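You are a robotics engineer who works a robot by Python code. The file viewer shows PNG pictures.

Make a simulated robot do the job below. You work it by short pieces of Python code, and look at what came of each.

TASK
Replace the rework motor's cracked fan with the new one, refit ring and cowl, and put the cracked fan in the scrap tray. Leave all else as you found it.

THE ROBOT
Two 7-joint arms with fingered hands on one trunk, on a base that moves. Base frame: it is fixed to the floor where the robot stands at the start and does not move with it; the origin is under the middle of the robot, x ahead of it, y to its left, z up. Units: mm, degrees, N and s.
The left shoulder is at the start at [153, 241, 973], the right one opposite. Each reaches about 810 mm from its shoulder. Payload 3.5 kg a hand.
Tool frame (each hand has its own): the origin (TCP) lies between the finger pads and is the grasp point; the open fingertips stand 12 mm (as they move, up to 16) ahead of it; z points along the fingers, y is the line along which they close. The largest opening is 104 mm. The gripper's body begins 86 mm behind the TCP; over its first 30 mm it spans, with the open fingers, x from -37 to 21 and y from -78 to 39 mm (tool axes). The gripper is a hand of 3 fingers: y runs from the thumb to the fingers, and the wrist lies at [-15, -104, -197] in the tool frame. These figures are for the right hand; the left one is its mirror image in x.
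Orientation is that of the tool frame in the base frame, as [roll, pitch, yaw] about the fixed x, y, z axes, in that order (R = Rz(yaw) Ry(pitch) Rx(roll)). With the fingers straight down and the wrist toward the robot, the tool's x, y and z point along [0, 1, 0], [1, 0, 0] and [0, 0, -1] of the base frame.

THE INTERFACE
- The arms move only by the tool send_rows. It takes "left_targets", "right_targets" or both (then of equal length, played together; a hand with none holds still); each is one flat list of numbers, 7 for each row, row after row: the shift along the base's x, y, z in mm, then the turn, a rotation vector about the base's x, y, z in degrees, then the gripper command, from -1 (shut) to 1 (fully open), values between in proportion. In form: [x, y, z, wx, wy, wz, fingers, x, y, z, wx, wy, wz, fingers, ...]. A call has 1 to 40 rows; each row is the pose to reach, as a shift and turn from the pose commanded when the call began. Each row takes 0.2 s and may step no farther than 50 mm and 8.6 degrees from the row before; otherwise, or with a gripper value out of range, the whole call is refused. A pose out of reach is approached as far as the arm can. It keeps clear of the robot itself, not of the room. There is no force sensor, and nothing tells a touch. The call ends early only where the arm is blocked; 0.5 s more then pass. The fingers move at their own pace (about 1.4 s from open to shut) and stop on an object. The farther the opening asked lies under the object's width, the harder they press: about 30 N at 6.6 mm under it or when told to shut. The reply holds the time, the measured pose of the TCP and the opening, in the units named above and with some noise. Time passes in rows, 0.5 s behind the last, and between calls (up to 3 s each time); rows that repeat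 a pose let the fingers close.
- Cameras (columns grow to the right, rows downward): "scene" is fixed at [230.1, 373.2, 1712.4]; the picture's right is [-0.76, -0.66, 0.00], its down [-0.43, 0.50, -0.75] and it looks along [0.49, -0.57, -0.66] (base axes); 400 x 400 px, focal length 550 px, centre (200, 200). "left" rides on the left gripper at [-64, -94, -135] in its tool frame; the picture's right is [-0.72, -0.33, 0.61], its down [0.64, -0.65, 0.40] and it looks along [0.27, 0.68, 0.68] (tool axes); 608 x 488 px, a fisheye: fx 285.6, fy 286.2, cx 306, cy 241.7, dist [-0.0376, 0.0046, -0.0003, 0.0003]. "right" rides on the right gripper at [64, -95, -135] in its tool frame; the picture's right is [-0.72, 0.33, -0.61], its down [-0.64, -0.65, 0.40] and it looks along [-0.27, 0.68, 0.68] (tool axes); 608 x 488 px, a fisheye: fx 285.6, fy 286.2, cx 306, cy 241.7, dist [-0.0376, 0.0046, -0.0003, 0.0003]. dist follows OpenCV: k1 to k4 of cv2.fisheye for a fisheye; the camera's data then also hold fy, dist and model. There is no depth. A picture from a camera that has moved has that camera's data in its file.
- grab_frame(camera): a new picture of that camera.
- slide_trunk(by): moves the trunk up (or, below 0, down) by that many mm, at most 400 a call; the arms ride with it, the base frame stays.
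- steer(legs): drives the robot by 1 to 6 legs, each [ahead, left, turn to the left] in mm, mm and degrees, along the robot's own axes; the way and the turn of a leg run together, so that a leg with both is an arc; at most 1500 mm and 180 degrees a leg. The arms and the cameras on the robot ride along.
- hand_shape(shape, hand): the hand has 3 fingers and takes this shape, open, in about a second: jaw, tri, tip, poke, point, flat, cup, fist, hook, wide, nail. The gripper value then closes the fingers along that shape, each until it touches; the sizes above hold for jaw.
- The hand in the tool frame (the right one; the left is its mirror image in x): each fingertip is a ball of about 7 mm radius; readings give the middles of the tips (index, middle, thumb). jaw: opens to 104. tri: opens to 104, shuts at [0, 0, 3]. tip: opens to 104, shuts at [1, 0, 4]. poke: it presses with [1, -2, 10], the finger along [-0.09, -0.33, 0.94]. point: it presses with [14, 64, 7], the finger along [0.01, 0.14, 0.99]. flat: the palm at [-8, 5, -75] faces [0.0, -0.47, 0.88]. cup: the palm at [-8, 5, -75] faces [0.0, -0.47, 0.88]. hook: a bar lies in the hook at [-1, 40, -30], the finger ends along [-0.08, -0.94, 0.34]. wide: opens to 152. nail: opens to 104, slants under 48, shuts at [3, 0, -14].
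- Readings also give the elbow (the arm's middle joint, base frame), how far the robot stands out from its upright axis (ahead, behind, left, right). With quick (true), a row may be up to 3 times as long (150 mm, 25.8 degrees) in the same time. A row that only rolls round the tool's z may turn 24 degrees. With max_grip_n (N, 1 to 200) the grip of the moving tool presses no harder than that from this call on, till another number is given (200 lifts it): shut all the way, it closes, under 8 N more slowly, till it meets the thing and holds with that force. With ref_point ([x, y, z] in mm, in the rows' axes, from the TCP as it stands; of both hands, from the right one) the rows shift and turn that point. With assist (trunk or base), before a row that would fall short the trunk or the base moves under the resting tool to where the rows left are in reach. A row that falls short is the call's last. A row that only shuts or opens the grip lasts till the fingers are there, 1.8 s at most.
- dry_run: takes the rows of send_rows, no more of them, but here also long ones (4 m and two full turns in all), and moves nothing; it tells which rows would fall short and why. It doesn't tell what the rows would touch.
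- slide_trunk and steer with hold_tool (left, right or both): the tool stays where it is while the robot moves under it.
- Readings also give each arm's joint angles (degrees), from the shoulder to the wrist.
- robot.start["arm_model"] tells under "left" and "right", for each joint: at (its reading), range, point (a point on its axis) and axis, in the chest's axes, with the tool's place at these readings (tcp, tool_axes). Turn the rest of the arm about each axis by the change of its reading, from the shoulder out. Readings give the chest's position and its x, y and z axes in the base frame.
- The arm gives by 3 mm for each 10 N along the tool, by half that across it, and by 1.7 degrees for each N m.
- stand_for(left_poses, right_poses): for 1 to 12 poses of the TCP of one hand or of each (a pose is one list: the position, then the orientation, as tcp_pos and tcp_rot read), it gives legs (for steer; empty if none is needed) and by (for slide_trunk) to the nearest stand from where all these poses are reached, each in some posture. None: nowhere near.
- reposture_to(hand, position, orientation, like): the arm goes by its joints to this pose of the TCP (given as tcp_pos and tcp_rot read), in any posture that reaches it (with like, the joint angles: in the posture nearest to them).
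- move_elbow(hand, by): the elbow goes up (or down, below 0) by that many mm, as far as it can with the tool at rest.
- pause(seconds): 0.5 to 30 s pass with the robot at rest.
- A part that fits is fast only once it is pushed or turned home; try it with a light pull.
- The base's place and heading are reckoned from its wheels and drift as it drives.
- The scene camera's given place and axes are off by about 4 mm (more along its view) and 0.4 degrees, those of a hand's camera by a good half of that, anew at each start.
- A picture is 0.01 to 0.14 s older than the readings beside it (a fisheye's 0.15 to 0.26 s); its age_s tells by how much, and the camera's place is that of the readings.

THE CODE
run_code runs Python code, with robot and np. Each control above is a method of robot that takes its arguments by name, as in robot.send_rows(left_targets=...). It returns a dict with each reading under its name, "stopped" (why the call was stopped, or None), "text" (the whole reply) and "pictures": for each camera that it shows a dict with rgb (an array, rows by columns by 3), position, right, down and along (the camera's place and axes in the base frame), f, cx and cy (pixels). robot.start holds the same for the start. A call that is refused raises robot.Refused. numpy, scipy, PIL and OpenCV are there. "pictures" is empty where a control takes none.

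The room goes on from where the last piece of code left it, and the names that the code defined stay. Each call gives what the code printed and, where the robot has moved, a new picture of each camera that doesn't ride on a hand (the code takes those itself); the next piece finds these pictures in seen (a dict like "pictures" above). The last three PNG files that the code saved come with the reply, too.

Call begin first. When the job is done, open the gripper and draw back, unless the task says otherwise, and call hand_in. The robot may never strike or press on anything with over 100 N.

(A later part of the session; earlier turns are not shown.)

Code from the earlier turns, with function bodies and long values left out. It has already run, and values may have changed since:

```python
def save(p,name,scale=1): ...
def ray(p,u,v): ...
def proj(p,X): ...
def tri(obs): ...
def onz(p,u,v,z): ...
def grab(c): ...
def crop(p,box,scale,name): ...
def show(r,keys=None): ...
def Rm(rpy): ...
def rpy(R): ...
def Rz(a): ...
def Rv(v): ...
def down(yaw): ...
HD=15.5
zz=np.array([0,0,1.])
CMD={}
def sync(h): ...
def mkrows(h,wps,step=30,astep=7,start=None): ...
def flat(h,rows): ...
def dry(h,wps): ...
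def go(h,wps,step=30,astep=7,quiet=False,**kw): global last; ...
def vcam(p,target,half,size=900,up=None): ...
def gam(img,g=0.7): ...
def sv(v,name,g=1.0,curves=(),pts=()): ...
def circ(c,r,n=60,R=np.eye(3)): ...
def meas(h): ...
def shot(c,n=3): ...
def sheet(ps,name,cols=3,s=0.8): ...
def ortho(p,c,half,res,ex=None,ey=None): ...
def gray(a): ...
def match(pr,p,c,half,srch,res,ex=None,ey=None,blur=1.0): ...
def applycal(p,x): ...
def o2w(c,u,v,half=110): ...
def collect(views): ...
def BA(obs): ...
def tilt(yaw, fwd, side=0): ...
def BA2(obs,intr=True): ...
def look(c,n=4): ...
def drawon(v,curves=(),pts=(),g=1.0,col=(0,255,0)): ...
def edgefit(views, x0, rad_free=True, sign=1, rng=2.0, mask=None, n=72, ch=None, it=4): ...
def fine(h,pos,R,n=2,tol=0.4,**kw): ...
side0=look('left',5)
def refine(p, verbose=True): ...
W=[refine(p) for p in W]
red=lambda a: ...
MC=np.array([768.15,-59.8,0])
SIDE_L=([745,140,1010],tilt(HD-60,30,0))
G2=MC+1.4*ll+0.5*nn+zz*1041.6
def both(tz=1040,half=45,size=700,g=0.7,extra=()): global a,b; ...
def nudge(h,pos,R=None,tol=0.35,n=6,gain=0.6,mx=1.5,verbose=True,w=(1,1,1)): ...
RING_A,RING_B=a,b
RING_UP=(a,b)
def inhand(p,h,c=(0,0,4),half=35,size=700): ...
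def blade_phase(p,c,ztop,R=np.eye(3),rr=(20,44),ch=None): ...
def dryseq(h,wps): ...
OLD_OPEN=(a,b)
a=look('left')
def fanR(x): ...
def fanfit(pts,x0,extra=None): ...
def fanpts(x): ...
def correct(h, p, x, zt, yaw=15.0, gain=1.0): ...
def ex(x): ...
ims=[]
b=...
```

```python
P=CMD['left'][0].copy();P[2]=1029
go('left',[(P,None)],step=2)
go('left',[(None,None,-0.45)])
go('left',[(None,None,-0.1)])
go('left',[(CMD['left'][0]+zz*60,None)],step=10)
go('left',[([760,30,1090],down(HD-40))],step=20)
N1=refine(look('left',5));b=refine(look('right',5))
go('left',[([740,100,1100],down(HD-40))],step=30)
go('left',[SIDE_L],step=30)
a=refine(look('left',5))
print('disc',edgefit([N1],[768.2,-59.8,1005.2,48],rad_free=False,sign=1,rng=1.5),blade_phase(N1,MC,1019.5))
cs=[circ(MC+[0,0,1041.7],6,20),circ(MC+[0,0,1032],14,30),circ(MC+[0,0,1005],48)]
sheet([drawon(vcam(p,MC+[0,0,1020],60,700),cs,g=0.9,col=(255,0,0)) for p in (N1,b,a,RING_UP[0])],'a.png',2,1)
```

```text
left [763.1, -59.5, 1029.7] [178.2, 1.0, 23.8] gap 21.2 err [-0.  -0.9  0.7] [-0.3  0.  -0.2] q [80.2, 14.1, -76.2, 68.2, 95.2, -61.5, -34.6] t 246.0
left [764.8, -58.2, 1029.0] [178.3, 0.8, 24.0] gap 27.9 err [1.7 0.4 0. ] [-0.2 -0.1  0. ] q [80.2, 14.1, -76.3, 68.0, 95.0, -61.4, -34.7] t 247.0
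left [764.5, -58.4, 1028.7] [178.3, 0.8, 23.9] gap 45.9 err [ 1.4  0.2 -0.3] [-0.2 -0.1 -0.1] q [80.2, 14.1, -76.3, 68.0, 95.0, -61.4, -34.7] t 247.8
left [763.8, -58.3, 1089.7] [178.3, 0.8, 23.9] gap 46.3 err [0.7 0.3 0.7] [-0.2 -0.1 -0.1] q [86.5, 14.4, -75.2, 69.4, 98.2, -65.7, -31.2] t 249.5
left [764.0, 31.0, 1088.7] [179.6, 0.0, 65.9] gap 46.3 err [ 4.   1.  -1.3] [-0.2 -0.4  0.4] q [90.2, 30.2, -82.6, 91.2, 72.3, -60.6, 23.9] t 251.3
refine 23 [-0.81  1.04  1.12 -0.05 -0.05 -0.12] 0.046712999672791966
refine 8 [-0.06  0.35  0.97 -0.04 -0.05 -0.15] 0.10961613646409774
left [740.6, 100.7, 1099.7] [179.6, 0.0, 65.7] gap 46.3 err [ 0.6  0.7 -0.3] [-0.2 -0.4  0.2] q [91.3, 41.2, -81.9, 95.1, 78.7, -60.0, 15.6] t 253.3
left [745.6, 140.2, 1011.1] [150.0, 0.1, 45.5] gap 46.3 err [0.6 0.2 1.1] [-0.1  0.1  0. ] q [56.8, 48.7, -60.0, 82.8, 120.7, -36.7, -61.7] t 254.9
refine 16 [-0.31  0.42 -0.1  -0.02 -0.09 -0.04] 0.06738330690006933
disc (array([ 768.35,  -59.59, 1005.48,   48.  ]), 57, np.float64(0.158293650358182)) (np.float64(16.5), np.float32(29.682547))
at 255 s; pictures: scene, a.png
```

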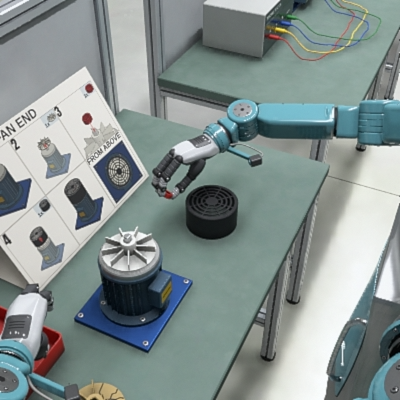

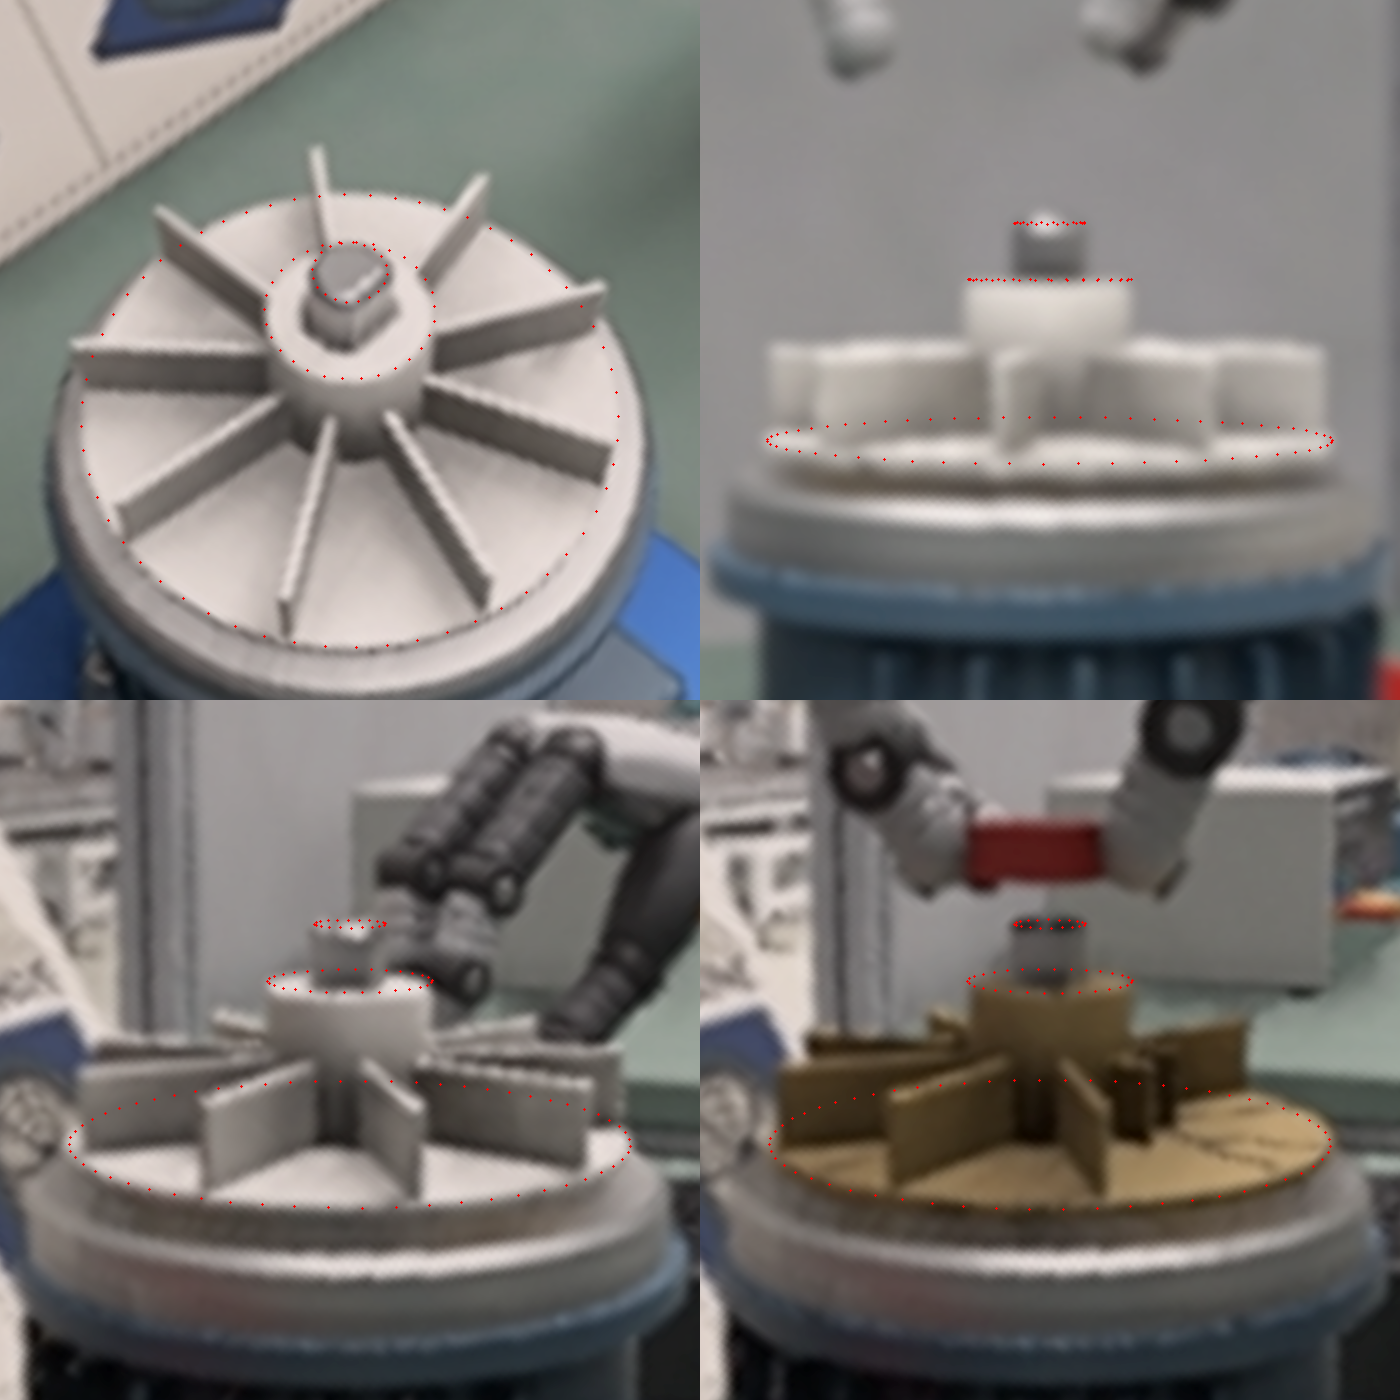

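```python
go('right',[([800,-230,1070],down(HD+30))],step=15,astep=4)
go('right',[([775,-120,1085],down(HD)),(G2+zz*35,down(HD))],step=15,astep=4)
go('right',[(G2+zz*18,down(HD))],step=3)
both(1045);print(a['right_p'],a['right_tips'].ravel())
sheet([inhand(RING_UP[1],'right'),inhand(b,'right')],'b.png',2,1)
```

```text
right [799.2, -232.3, 1068.4] [179.9, 0.1, 135.4] gap 17.0 err [-0.8 -2.3 -1.6] [ 0.  -0.1 -0.1] q [84.0, 54.7, -78.5, 108.1, 69.4, -60.8, 26.3] t 258.5
right [766.6, -60.1, 1075.9] [180.0, 0.4, 105.3] gap 16.6 err [-1.7 -1.8 -0.7] [-0.4 -0.1 -0.2] q [87.4, 18.1, -82.4, 96.1, 47.9, -87.8, 76.1] t 261.5
right [768.5, -60.9, 1060.5] [180.0, 0.3, 105.3] gap 16.6 err [ 0.2 -2.6  0.9] [-0.3 -0.1 -0.2] q [85.8, 18.1, -83.2, 95.8, 46.1, -86.6, 76.5] t 263.6
[ 768.4  -60.8 1060.6] [  5.4  16.1   2.7 -10.4  12.8   4.2  -1.4 -18.2   3.5]
at 265 s; pictures: scene, a.png, b.png
```

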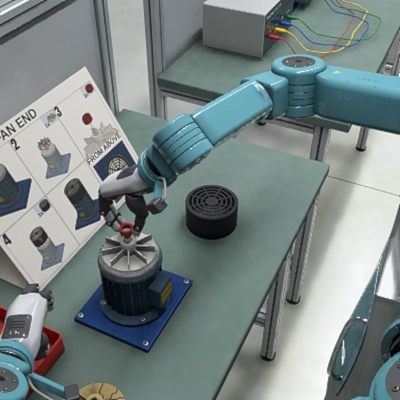

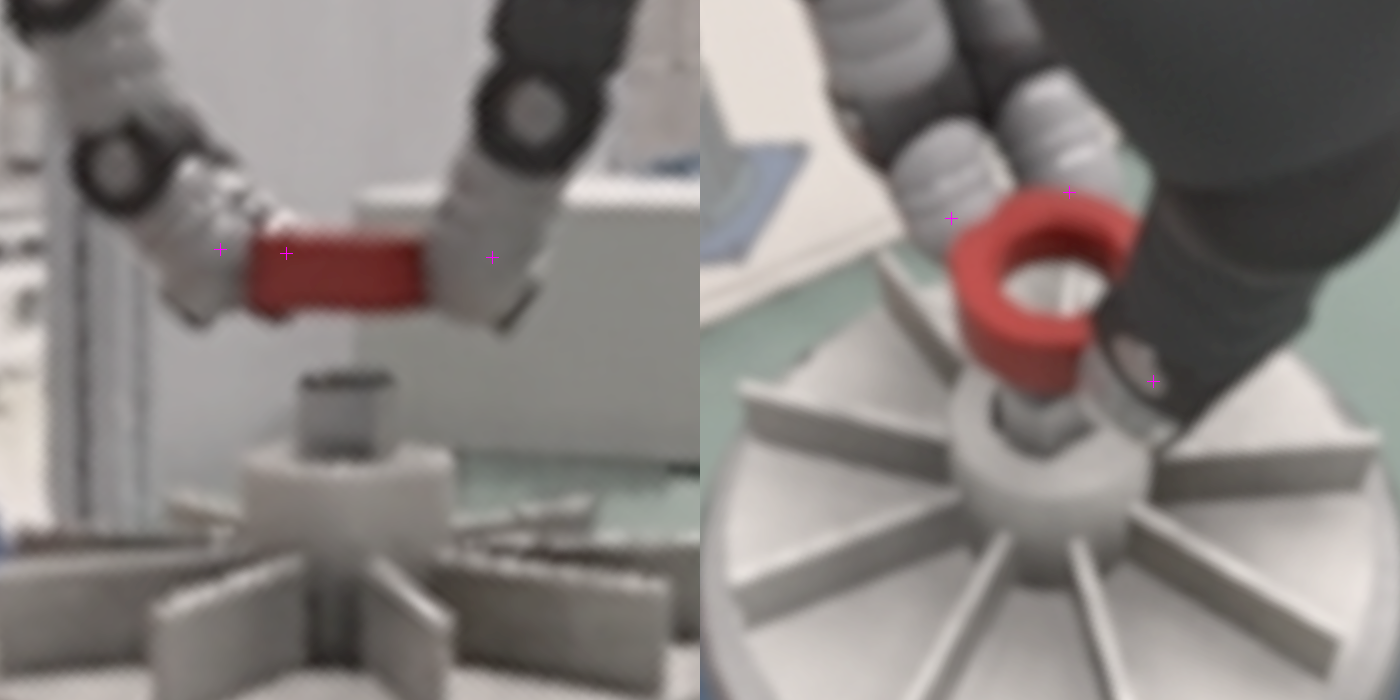

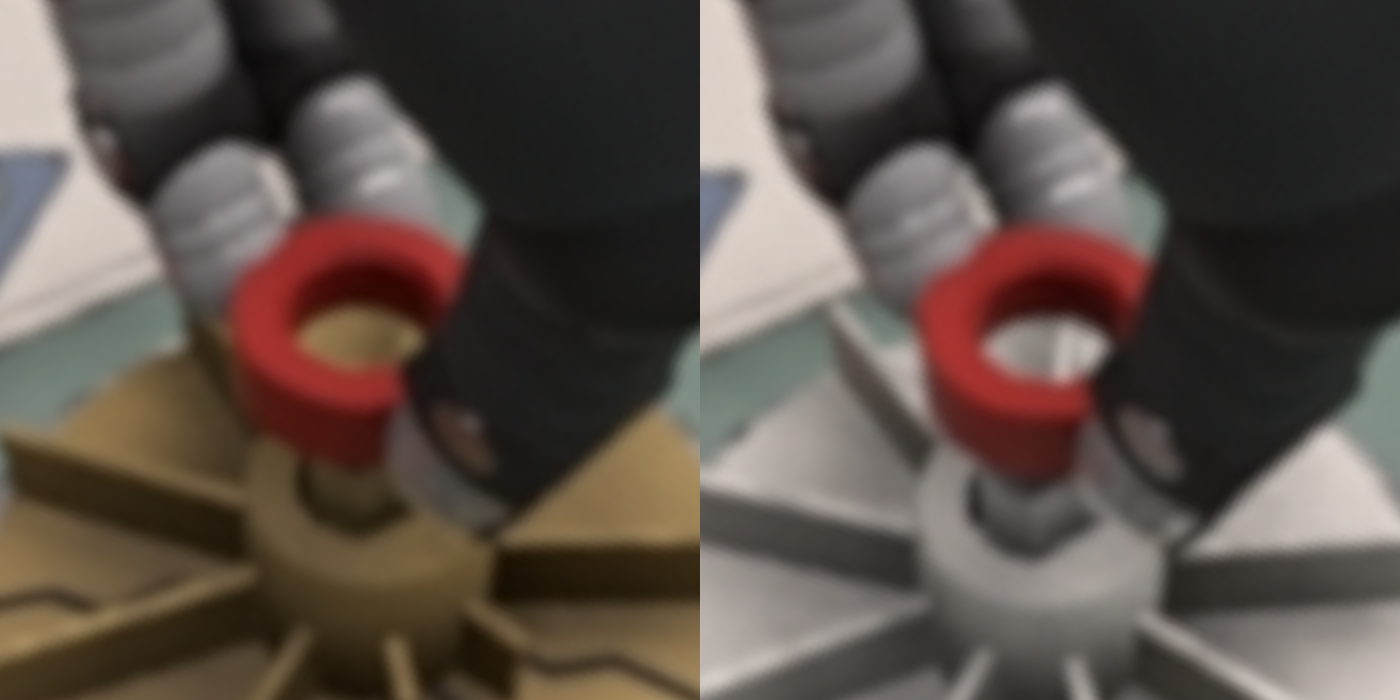

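```python
go('right',[(CMD['right'][0]+[0,1.3,-6],None)],step=1.5)
a=refine(look('left'),False);b=refine(look('right'),False);print(a['right_p'])
zb=a['right_p'][2]-10.8
cs=[circ(MC+zz*zb,12.8,50),circ(MC+zz*(zb+10),12.8,50),circ(MC+zz*(zb+10),7.3,30)]
sheet([drawon(vcam(p,MC+zz*1045,28,700),cs,g=0.7) for p in (a,b)],'a.png',2,1)
```

```text
right [769.3, -59.7, 1053.4] [179.9, 0.3, 105.4] gap 16.6 err [ 1.  -2.7 -0.2] [-0.3 -0.2 -0.1] q [85.1, 17.8, -83.6, 95.4, 45.3, -86.0, 76.8] t 265.9
[ 769.2  -59.6 1053.5]
at 267 s; pictures: scene, a.png
```

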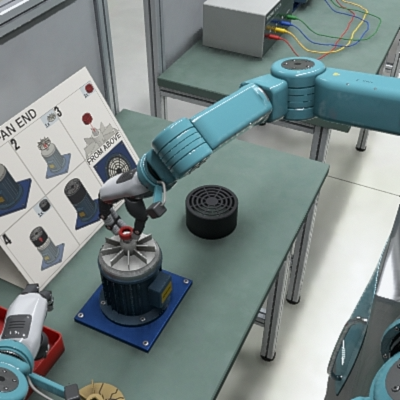

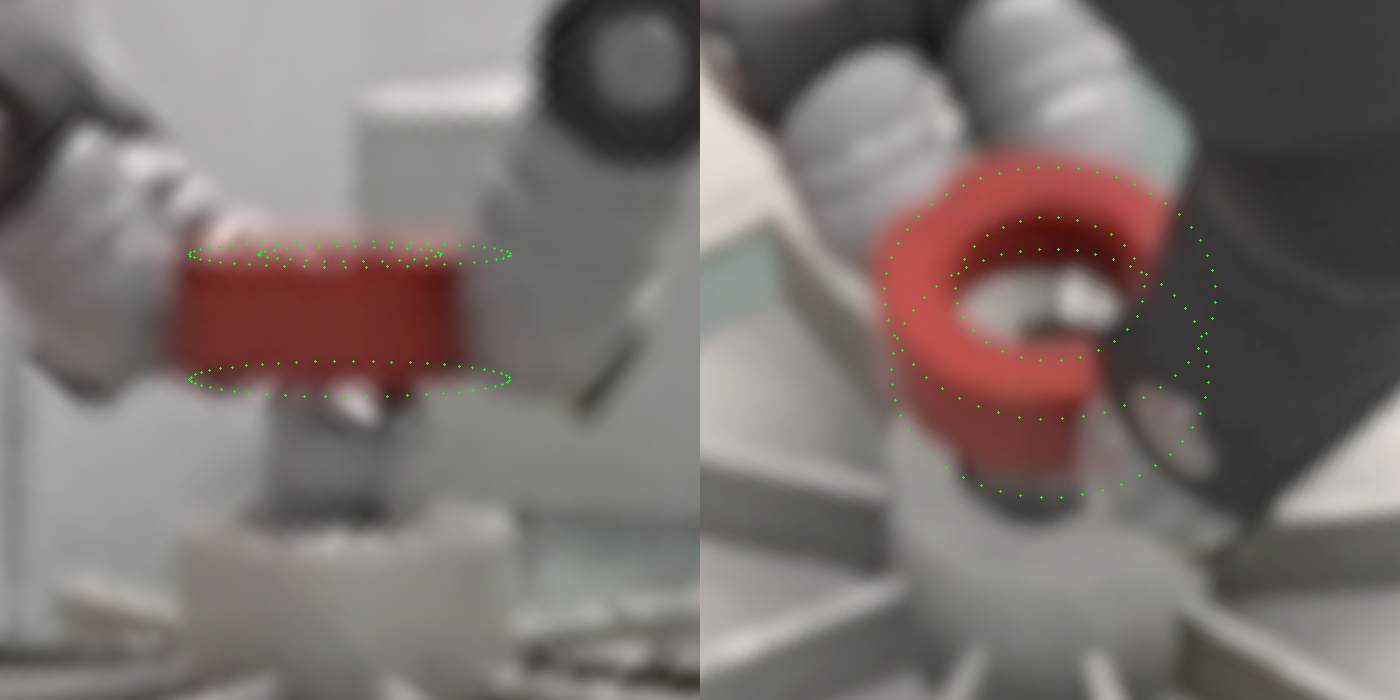

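```python
go('right',[(CMD['right'][0]+[-1.2,0,0],None),(CMD['right'][0]+[-1.2,0,-4],None)],step=1.0)
a=refine(look('left'),False);b=refine(look('right'),False);print(a['right_p'],a['right_tips'].ravel())
zb=a['right_p'][2]-10.5
cs=[circ(MC+zz*zb,12.8,50),circ(MC+zz*(zb+10),12.8,50),circ(MC+zz*(zb+10),7.3,30)]
sheet([drawon(vcam(p,MC+zz*1045,28,700),cs,g=0.7) for p in (a,b)],'a.png',2,1)
```

```text
right [767.8, -60.3, 1048.8] [180.0, 0.3, 105.4] gap 16.6 err [ 0.7 -3.3 -0.8] [-0.3 -0.1 -0.1] q [84.6, 17.9, -83.8, 95.6, 44.9, -85.9, 77.0] t 268.6
[ 767.9  -60.3 1048.7] [  5.4  16.1   2.7 -10.4  12.8   4.2  -1.4 -18.2   3.5]
at 270 s; pictures: scene, a.png
```

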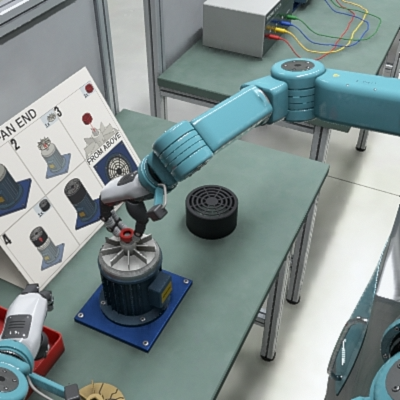

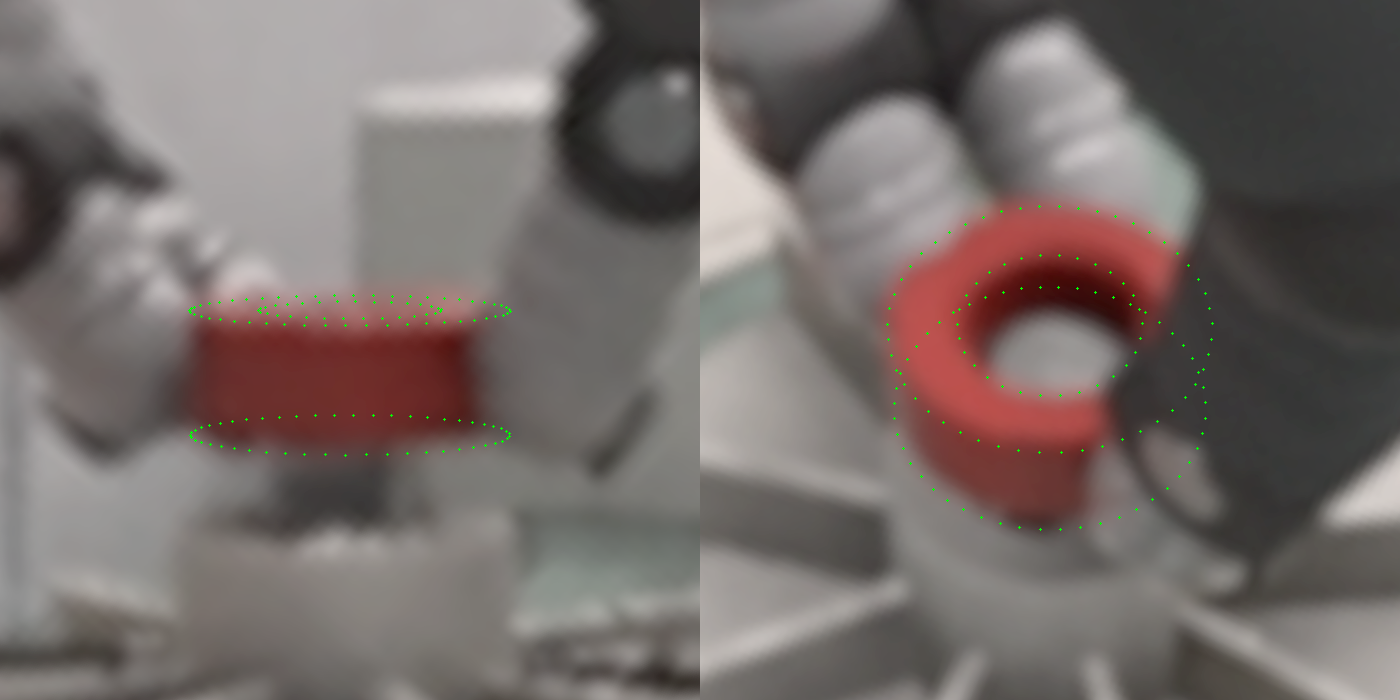

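```python
ims=[]
for z in [1045,1042.5,1040.5,1038.5,1037]:
    P=CMD['right'][0].copy();P[2]=z
    go('right',[(P,None)],step=1)
    a=look('left',3);print(a['right_p'],a['right_tips'].ravel());ims.append(gam(vcam(a,MC+zz*1038,28,600)['rgb']))
    if a['right_p'][2]-z>4.2: break
ims.append(gam(vcam(RING_A,MC+zz*1038,28,600)['rgb']))
sheet(ims,'b.png',3,0.85)
```

```text
right [767.9, -59.9, 1043.6] [179.9, 0.3, 105.3] gap 16.4 err [ 0.8 -2.9 -1.4] [-0.3 -0.2 -0.2] q [84.1, 17.8, -84.1, 95.5, 44.3, -85.6, 77.3] t 270.8
[ 767.8  -59.8 1043.7] [  5.4  16.1   2.7 -10.4  12.8   4.2  -1.4 -18.2   3.5]
right [767.9, -59.8, 1043.4] [179.9, 0.3, 105.4] gap 16.4 err [ 0.8 -2.8  0.9] [-0.3 -0.2 -0.1] q [84.0, 17.8, -84.1, 95.5, 44.2, -85.5, 77.3] t 272.0
[ 768.   -59.8 1043.3] [  5.4  16.1   2.7 -10.4  12.8   4.2  -1.4 -18.2   3.5]
right [768.5, -59.7, 1042.3] [179.7, 0.4, 105.4] gap 16.4 err [ 1.4 -2.7  1.8] [-0.3 -0.4 -0.1] q [83.9, 17.8, -84.1, 95.5, 43.9, -85.4, 77.3] t 273.1
[ 768.6  -59.7 1042.2] [  5.4  16.1   2.7 -11.   12.5   3.2  -1.4 -18.2   3.5]
right [767.9, -59.2, 1042.9] [179.5, 0.5, 105.4] gap 16.8 err [ 0.8 -2.2  4.4] [-0.3 -0.6 -0.1] q [83.8, 17.7, -84.2, 95.4, 43.6, -85.4, 77.4] t 274.4
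[ 767.7  -59.1 1042.6] [  5.9  14.4   3.3 -11.   12.5   3.2  -1.  -17.8   3.2]
right [767.5, -59.8, 1042.1] [179.5, 0.5, 105.4] gap 17.4 err [ 0.4 -2.8  5.1] [-0.3 -0.6 -0.1] q [84.8, 17.8, -85.2, 95.5, 44.3, -84.9, 78.1] t 275.6
[ 767.5  -59.7 1042.2] [  5.9  14.4   3.3 -11.   13.2   2.9  -1.  -17.8   3.2]
at 276 s; pictures: scene, b.png
```

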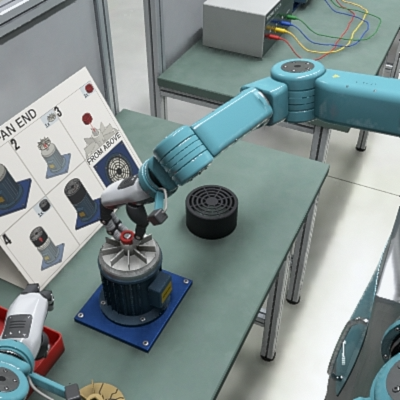

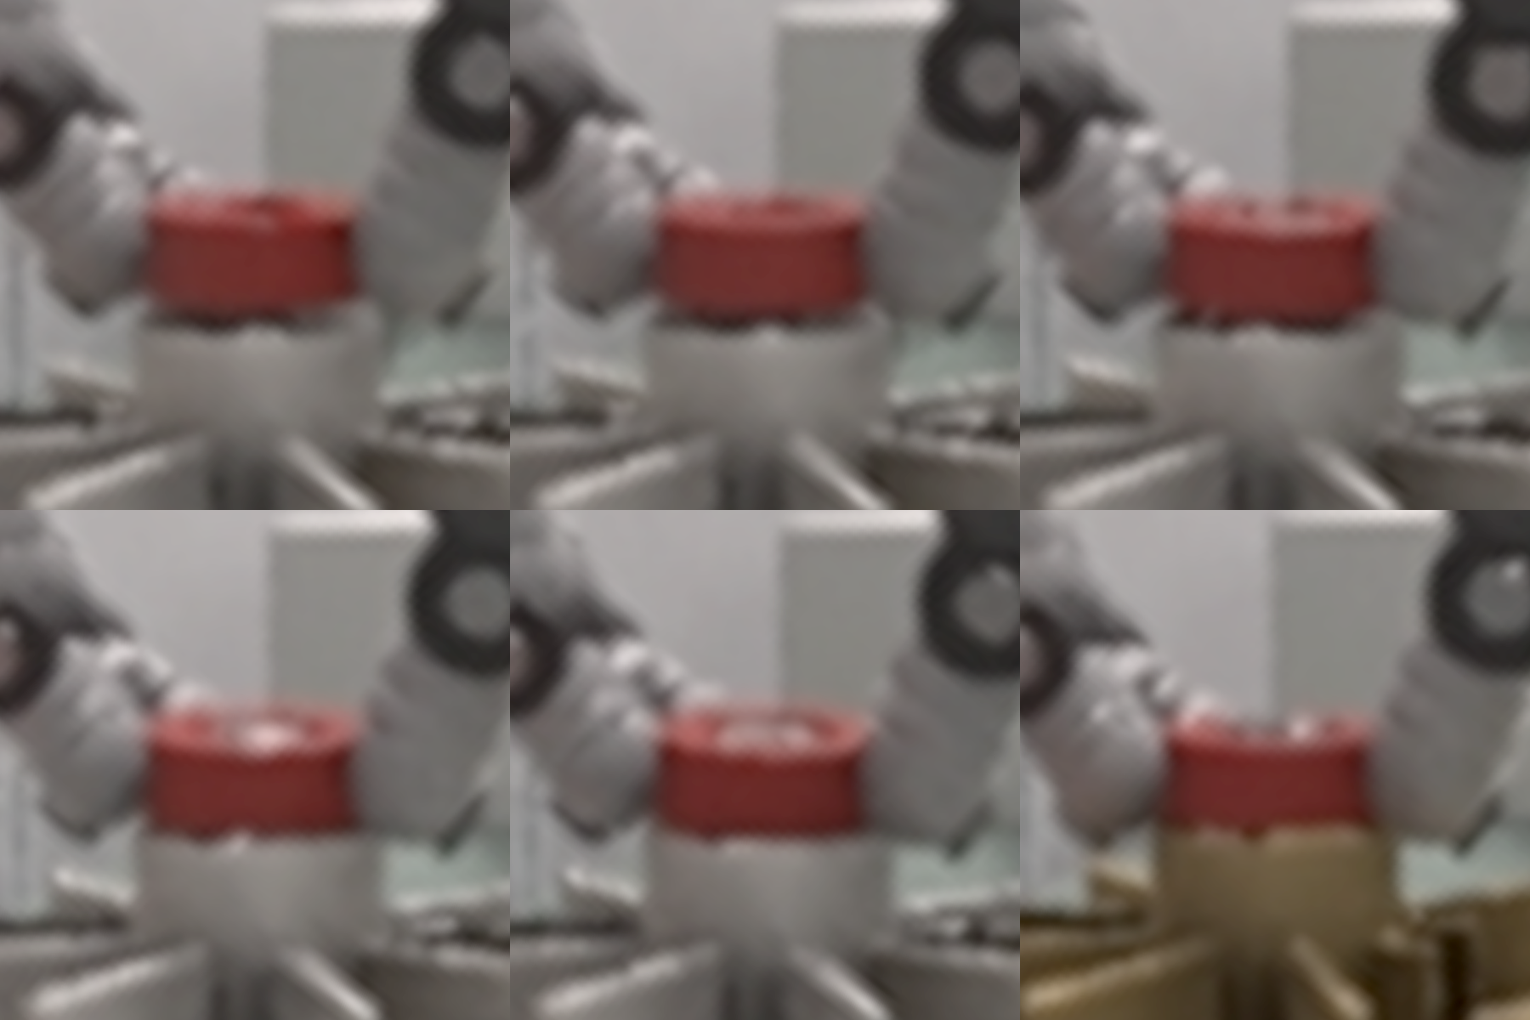

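```python
P=CMD['right'][0].copy();P[2]=1035.5
go('right',[(P,None)],step=1)
P[2]=1041
go('right',[(P,None)],step=2)
go('right',[(None,None,-0.5)])
go('right',[(None,None,-0.2)])
go('right',[(CMD['right'][0]+zz*20,None)],step=8)
a=refine(look('left',6));b=refine(look('right',6))
cs=[circ(MC+zz*1032,12.8,50),circ(MC+zz*1042,12.8,50)]
sheet([drawon(vcam(p,MC+zz*1038,25,700),cs,g=0.8) for p in (a,b,side0 if False else W[0],RING_B)],'a.png',2,1)
```

```text
right [767.6, -59.6, 1042.4] [179.4, 0.4, 105.5] gap 16.7 err [ 0.5 -2.6  6.9] [-0.2 -0.7  0. ] q [84.8, 17.8, -85.2, 95.6, 44.3, -84.8, 78.1] t 276.6
right [767.6, -58.1, 1042.9] [179.7, 0.2, 105.5] gap 16.6 err [ 0.5 -1.1  1.9] [-0.1 -0.3  0. ] q [84.8, 18.0, -84.9, 95.7, 44.6, -84.8, 77.9] t 277.5
right [767.8, -59.1, 1040.3] [-180.0, 0.2, 105.5] gap 27.8 err [ 0.7 -2.1 -0.7] [-0.2 -0.1  0. ] q [84.6, 18.0, -85.0, 95.4, 44.8, -84.6, 77.8] t 279.0
right [767.9, -59.2, 1040.2] [-180.0, 0.2, 105.5] gap 41.3 err [ 0.8 -2.2 -0.8] [-0.2 -0.1  0. ] q [84.6, 18.0, -85.0, 95.4, 44.8, -84.6, 77.8] t 279.8
right [767.2, -59.3, 1060.8] [-180.0, 0.2, 105.5] gap 42.3 err [ 0.1 -2.3 -0.2] [-0.2 -0.1  0. ] q [86.2, 17.9, -83.4, 95.9, 46.6, -86.5, 76.9] t 280.8
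refine 15 [-0.24  0.03 -0.12 -0.04 -0.07 -0.06] 0.05999703455545102
refine 16 [ 0.24 -0.26 -0.29 -0.04  0.16 -0.02] 0.054395280829879766
at 282 s; pictures: scene, a.png
```

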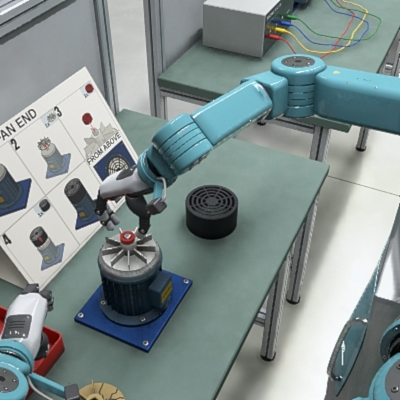

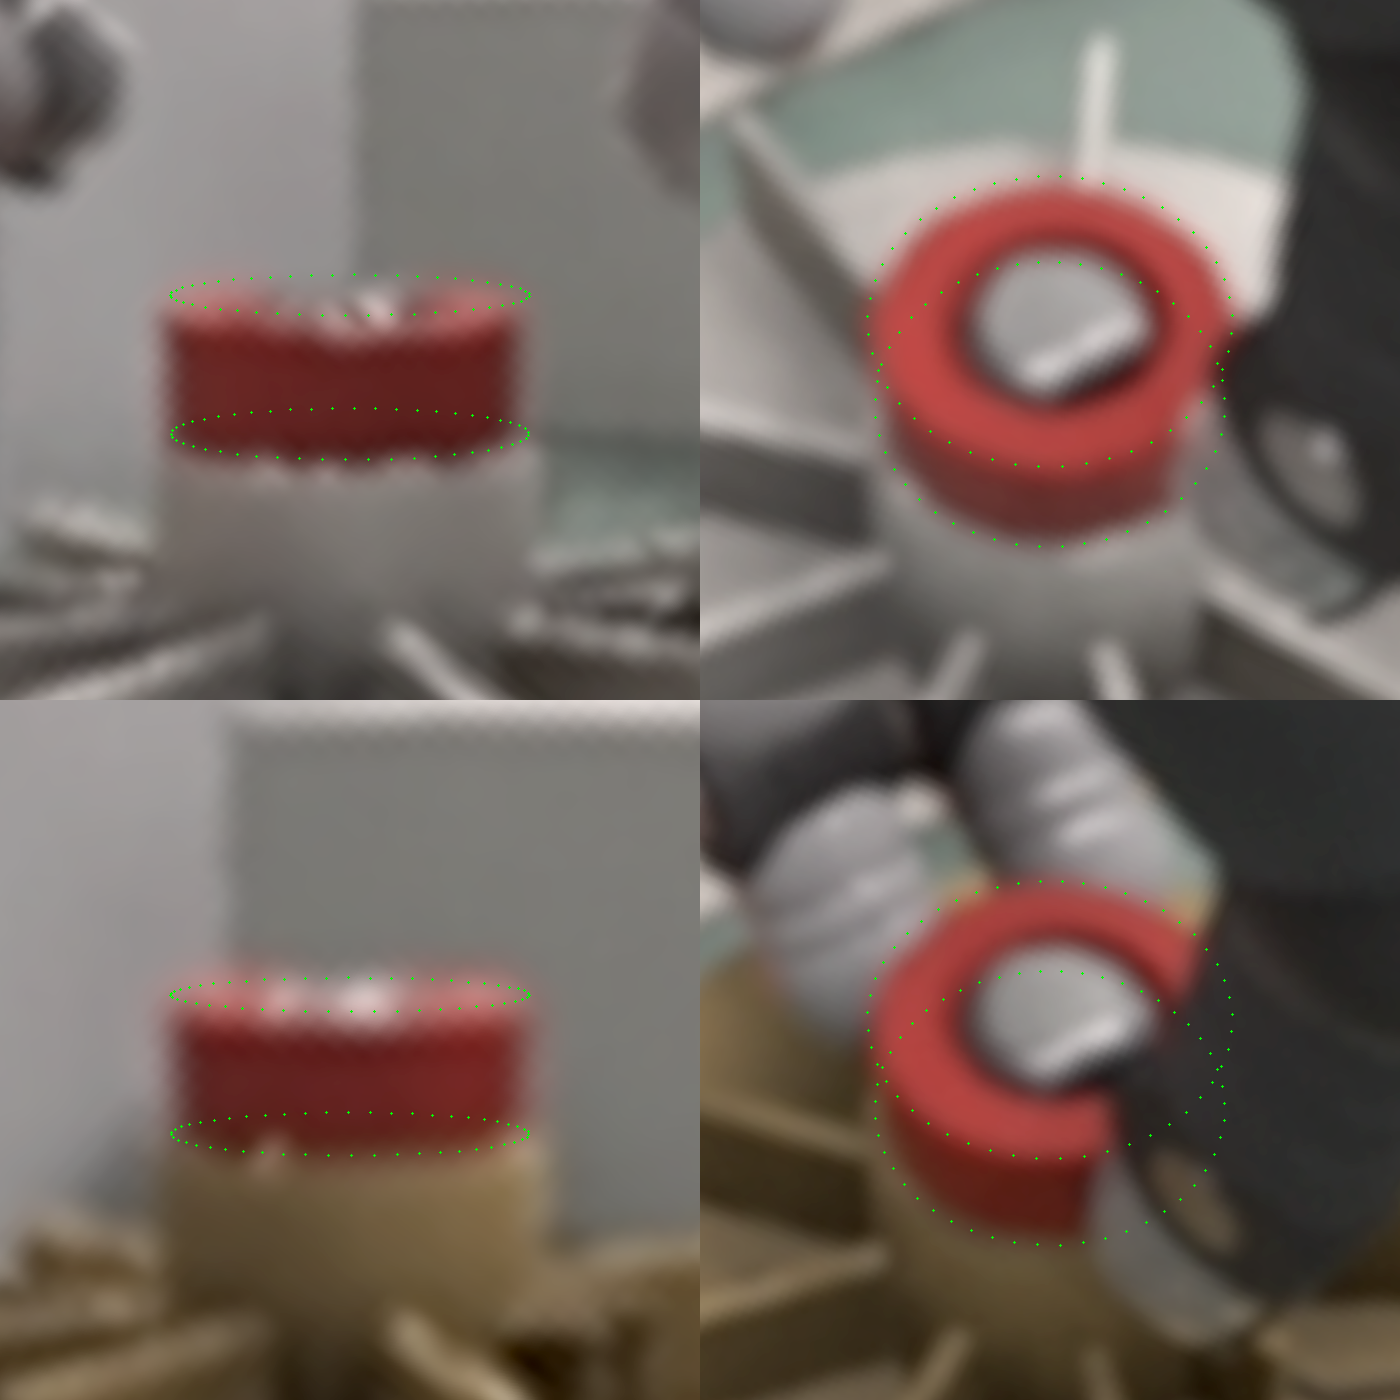

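```python
P=CMD['right'][0].copy();P[2]=1042;P[1]+=0.5
go('right',[(P,None)],step=4)
go('right',[(None,None,-0.45)],max_grip_n=2)
go('right',[(None,None,-0.8)]*6)
r=robot.pause(seconds=1.5);print(r['right_finger_gap'],r['right_fingertips'])
ims=[gam(vcam(look('left',3),MC+zz*1040,28,600)['rgb'])]
for dz in [2,2]:
    go('right',[(CMD['right'][0]+zz*dz,None)],step=1)
    a=look('left',3);print(a['right_p'],a['right_tips'].ravel());ims.append(gam(vcam(a,MC+zz*1040,28,600)['rgb']))
sheet(ims,'b.png',3,0.85)
```

```text
right [768.1, -56.8, 1041.9] [-180.0, 0.2, 105.5] gap 42.3 err [ 1.  -0.3 -0.1] [-0.2 -0.1  0. ] q [84.3, 17.8, -84.4, 95.3, 44.6, -85.0, 77.5] t 283.3
right [768.2, -56.8, 1041.8] [-180.0, 0.2, 105.5] gap 30.3 err [ 1.1 -0.3 -0.2] [-0.2 -0.1  0. ] q [84.3, 17.8, -84.4, 95.3, 44.5, -85.0, 77.5] t 284.6
right [768.1, -56.7, 1041.8] [-180.0, 0.2, 105.5] gap 21.2 err [ 1.  -0.2 -0.2] [-0.2 -0.1  0. ] q [84.3, 17.8, -84.4, 95.4, 44.5, -85.0, 77.5] t 286.5
21.2 [[5.7, 16.6, 4.0], [-11.1, 16.6, 4.3], [-0.6, -19.9, 2.9]]
right [767.5, -58.2, 1042.9] [-180.0, 0.2, 105.5] gap 21.2 err [ 0.4 -1.7 -1.1] [-0.2 -0.1  0. ] q [84.5, 17.8, -84.2, 95.4, 44.7, -85.3, 77.4] t 289.2
[ 767.5  -58.3 1042.9] [  5.7  16.6   4.  -11.1  16.6   4.3  -0.6 -19.9   2.9]
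right [767.5, -59.1, 1045.9] [-180.0, 0.2, 105.5] gap 21.2 err [ 0.4 -2.6 -0.1] [-0.2 -0.1  0. ] q [84.6, 17.8, -84.1, 95.5, 44.9, -85.4, 77.3] t 290.5
[ 767.5  -59.1 1045.9] [  5.7  16.6   4.  -11.1  16.6   4.3  -0.6 -19.9   2.9]
at 291 s; pictures: scene, b.png
```

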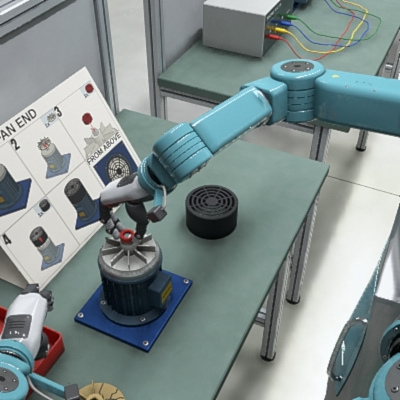

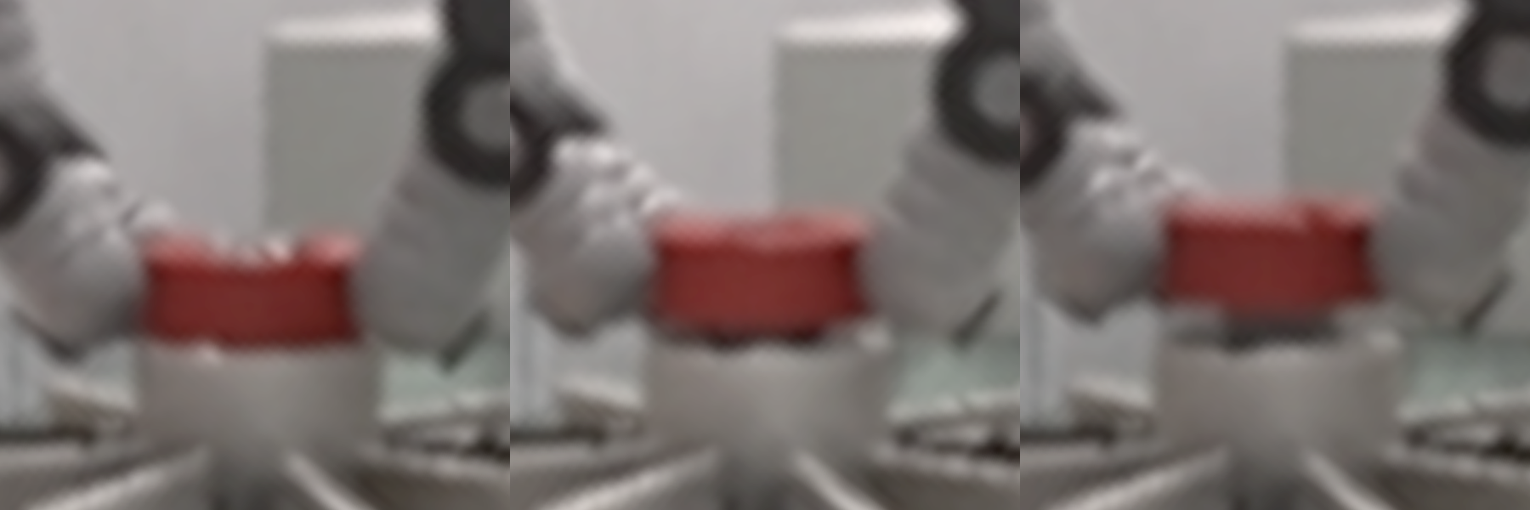

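```python
P=CMD['right'][0].copy();P[2]=1041.5
go('right',[(P,None)],step=1)
go('right',[(None,None,-0.2)],max_grip_n=20)
go('right',[(CMD['right'][0]+zz*22,None)],step=8)
go('left',[([755,95,1005],tilt(HD-62,32,0))],step=15)
go('right',[(None,None,-0.93)])
go('right',[(CMD['right'][0]-zz*7,None)],step=3)
both(1045,35);print(a['right_p'],a['right_tips'].ravel(),a['r']['right_finger_gap'],a['position'])
```

```text
right [767.3, -57.7, 1040.1] [-180.0, 0.1, 105.5] gap 21.3 err [ 0.2 -1.2 -1.4] [-0.1 -0.   0. ] q [84.1, 18.0, -84.3, 95.6, 44.4, -85.1, 77.5] t 292.3
right [767.7, -58.2, 1039.9] [-180.0, 0.2, 105.5] gap 39.4 err [ 0.6 -1.7 -1.6] [-0.2 -0.1  0. ] q [84.1, 18.0, -84.3, 95.6, 44.4, -85.1, 77.4] t 293.6
right [768.4, -59.1, 1062.9] [-180.0, 0.2, 105.5] gap 39.5 err [ 1.3 -2.6 -0.6] [-0.2 -0.1  0. ] q [86.9, 18.0, -83.7, 96.0, 47.2, -86.5, 77.1] t 294.6
left [754.2, 94.8, 1004.4] [147.7, 0.3, 43.5] gap 46.3 err [-0.8 -0.2 -0.6] [-0.4  0.   0. ] q [56.8, 44.3, -62.1, 83.4, 120.1, -33.1, -61.8] t 295.8
right [768.4, -59.1, 1062.9] [-180.0, 0.2, 105.5] gap 3.4 err [ 1.3 -2.6 -0.6] [-0.2 -0.1  0. ] q [86.8, 18.0, -83.7, 96.0, 47.1, -86.4, 77.1] t 297.7
right [768.3, -59.3, 1055.9] [-179.9, 0.2, 105.5] gap 3.1 err [ 1.2 -2.8 -0.6] [-0.2  0.  -0. ] q [86.1, 18.0, -84.1, 95.8, 46.4, -85.8, 77.4] t 298.5
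[ 768.4  -59.3 1056.1] [  5.3   9.    4.4 -10.8   9.2   4.4  -0.1  -9.9   2.5] 3.1 [ 602.05  164.19 1067.58]
at 300 s; pictures: scene, a.png
```

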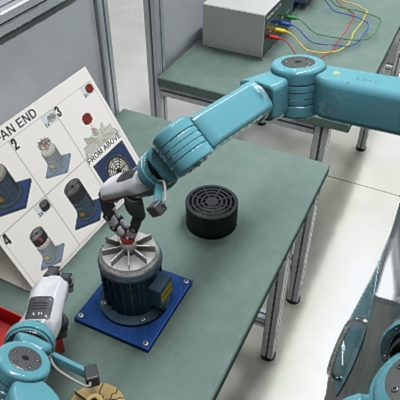

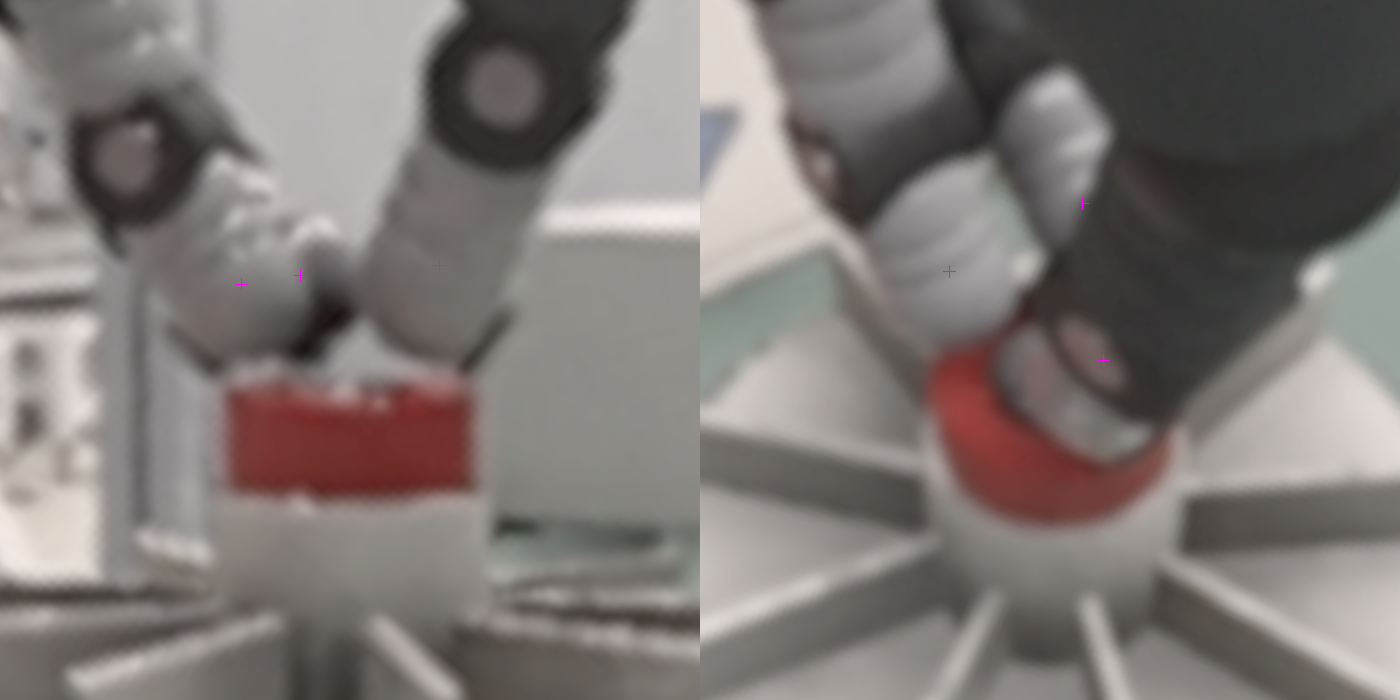

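```python
ims=[]
for z in [1054,1051,1048,1045,1042]:
    P=CMD['right'][0].copy();P[2]=z
    r=go('right',[(P,None)],step=1)
    if r['stopped']: break
    a=look('left',3);print(a['right_p'],a['right_tips'].ravel());ims.append(gam(vcam(a,MC+zz*1042,30,600)['rgb']))
P[2]=1062
go('right',[(P,None)],step=3)
a=look('left',3);ims.append(gam(vcam(a,MC+zz*1042,30,600)['rgb']))
sheet(ims,'b.png',3,0.85)
```

```text
right [767.4, -57.8, 1055.0] [-180.0, 0.1, 105.5] gap 3.1 err [ 0.3 -1.3  1. ] [-0.1 -0.   0. ] q [85.9, 17.9, -84.2, 95.8, 46.1, -85.8, 77.5] t 300.4
[ 767.4  -57.8 1055. ] [  5.3   9.    4.4 -10.8   9.2   4.4  -0.1  -9.9   2.5]
right [767.4, -57.9, 1055.0] [179.9, 0.1, 105.5] gap 4.3 err [ 0.3 -1.4  4. ] [-0.1 -0.1  0. ] q [85.8, 18.0, -84.2, 95.8, 46.0, -85.6, 77.5] t 301.7
[ 767.6  -57.7 1054.9] [  5.3   9.    4.4 -10.8   9.2   4.4  -0.1  -9.9   2.5]
right [767.6, -57.9, 1055.4] [179.9, 0.0, 105.5] gap 1.2 err [ 0.5 -1.4  7.4] [ 0.  -0.1  0. ] q [85.7, 18.0, -84.1, 95.7, 46.0, -85.5, 77.4] t 303.0
[ 767.5  -58.1 1054.7] [  6.3   8.1   3.8 -10.8   9.2   4.4   0.2 -11.8   3.3]
right [767.1, -57.9, 1053.9] [179.7, -0.3, 105.6] gap 2.2 err [ 0.  -1.4  8.9] [ 0.4 -0.2  0.1] q [85.6, 17.9, -84.1, 95.7, 45.7, -85.3, 77.5] t 304.6
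[ 767.8  -56.1 1053.5] [  6.1   8.5   3.9 -11.2   8.1   4.1  -0.6  -7.6   2.1]
right [769.2, -57.5, 1053.9] [179.5, -0.4, 105.3] gap 5.5 err [ 2.1 -1.  11.9] [ 0.5 -0.4 -0.2] q [85.5, 17.9, -84.0, 95.5, 45.4, -85.2, 77.5] t 306.2
[ 769.4  -57.6 1054. ] [  6.    9.5   4.1 -11.    8.8   3.6   0.6  -9.2   2.5]
right [768.7, -59.0, 1060.7] [180.0, 0.2, 105.5] gap 4.7 err [ 1.6 -2.5 -1.3] [-0.2 -0.1  0. ] q [86.3, 17.9, -83.3, 95.9, 46.6, -86.6, 76.9] t 308.5
at 309 s; pictures: scene, b.png
```

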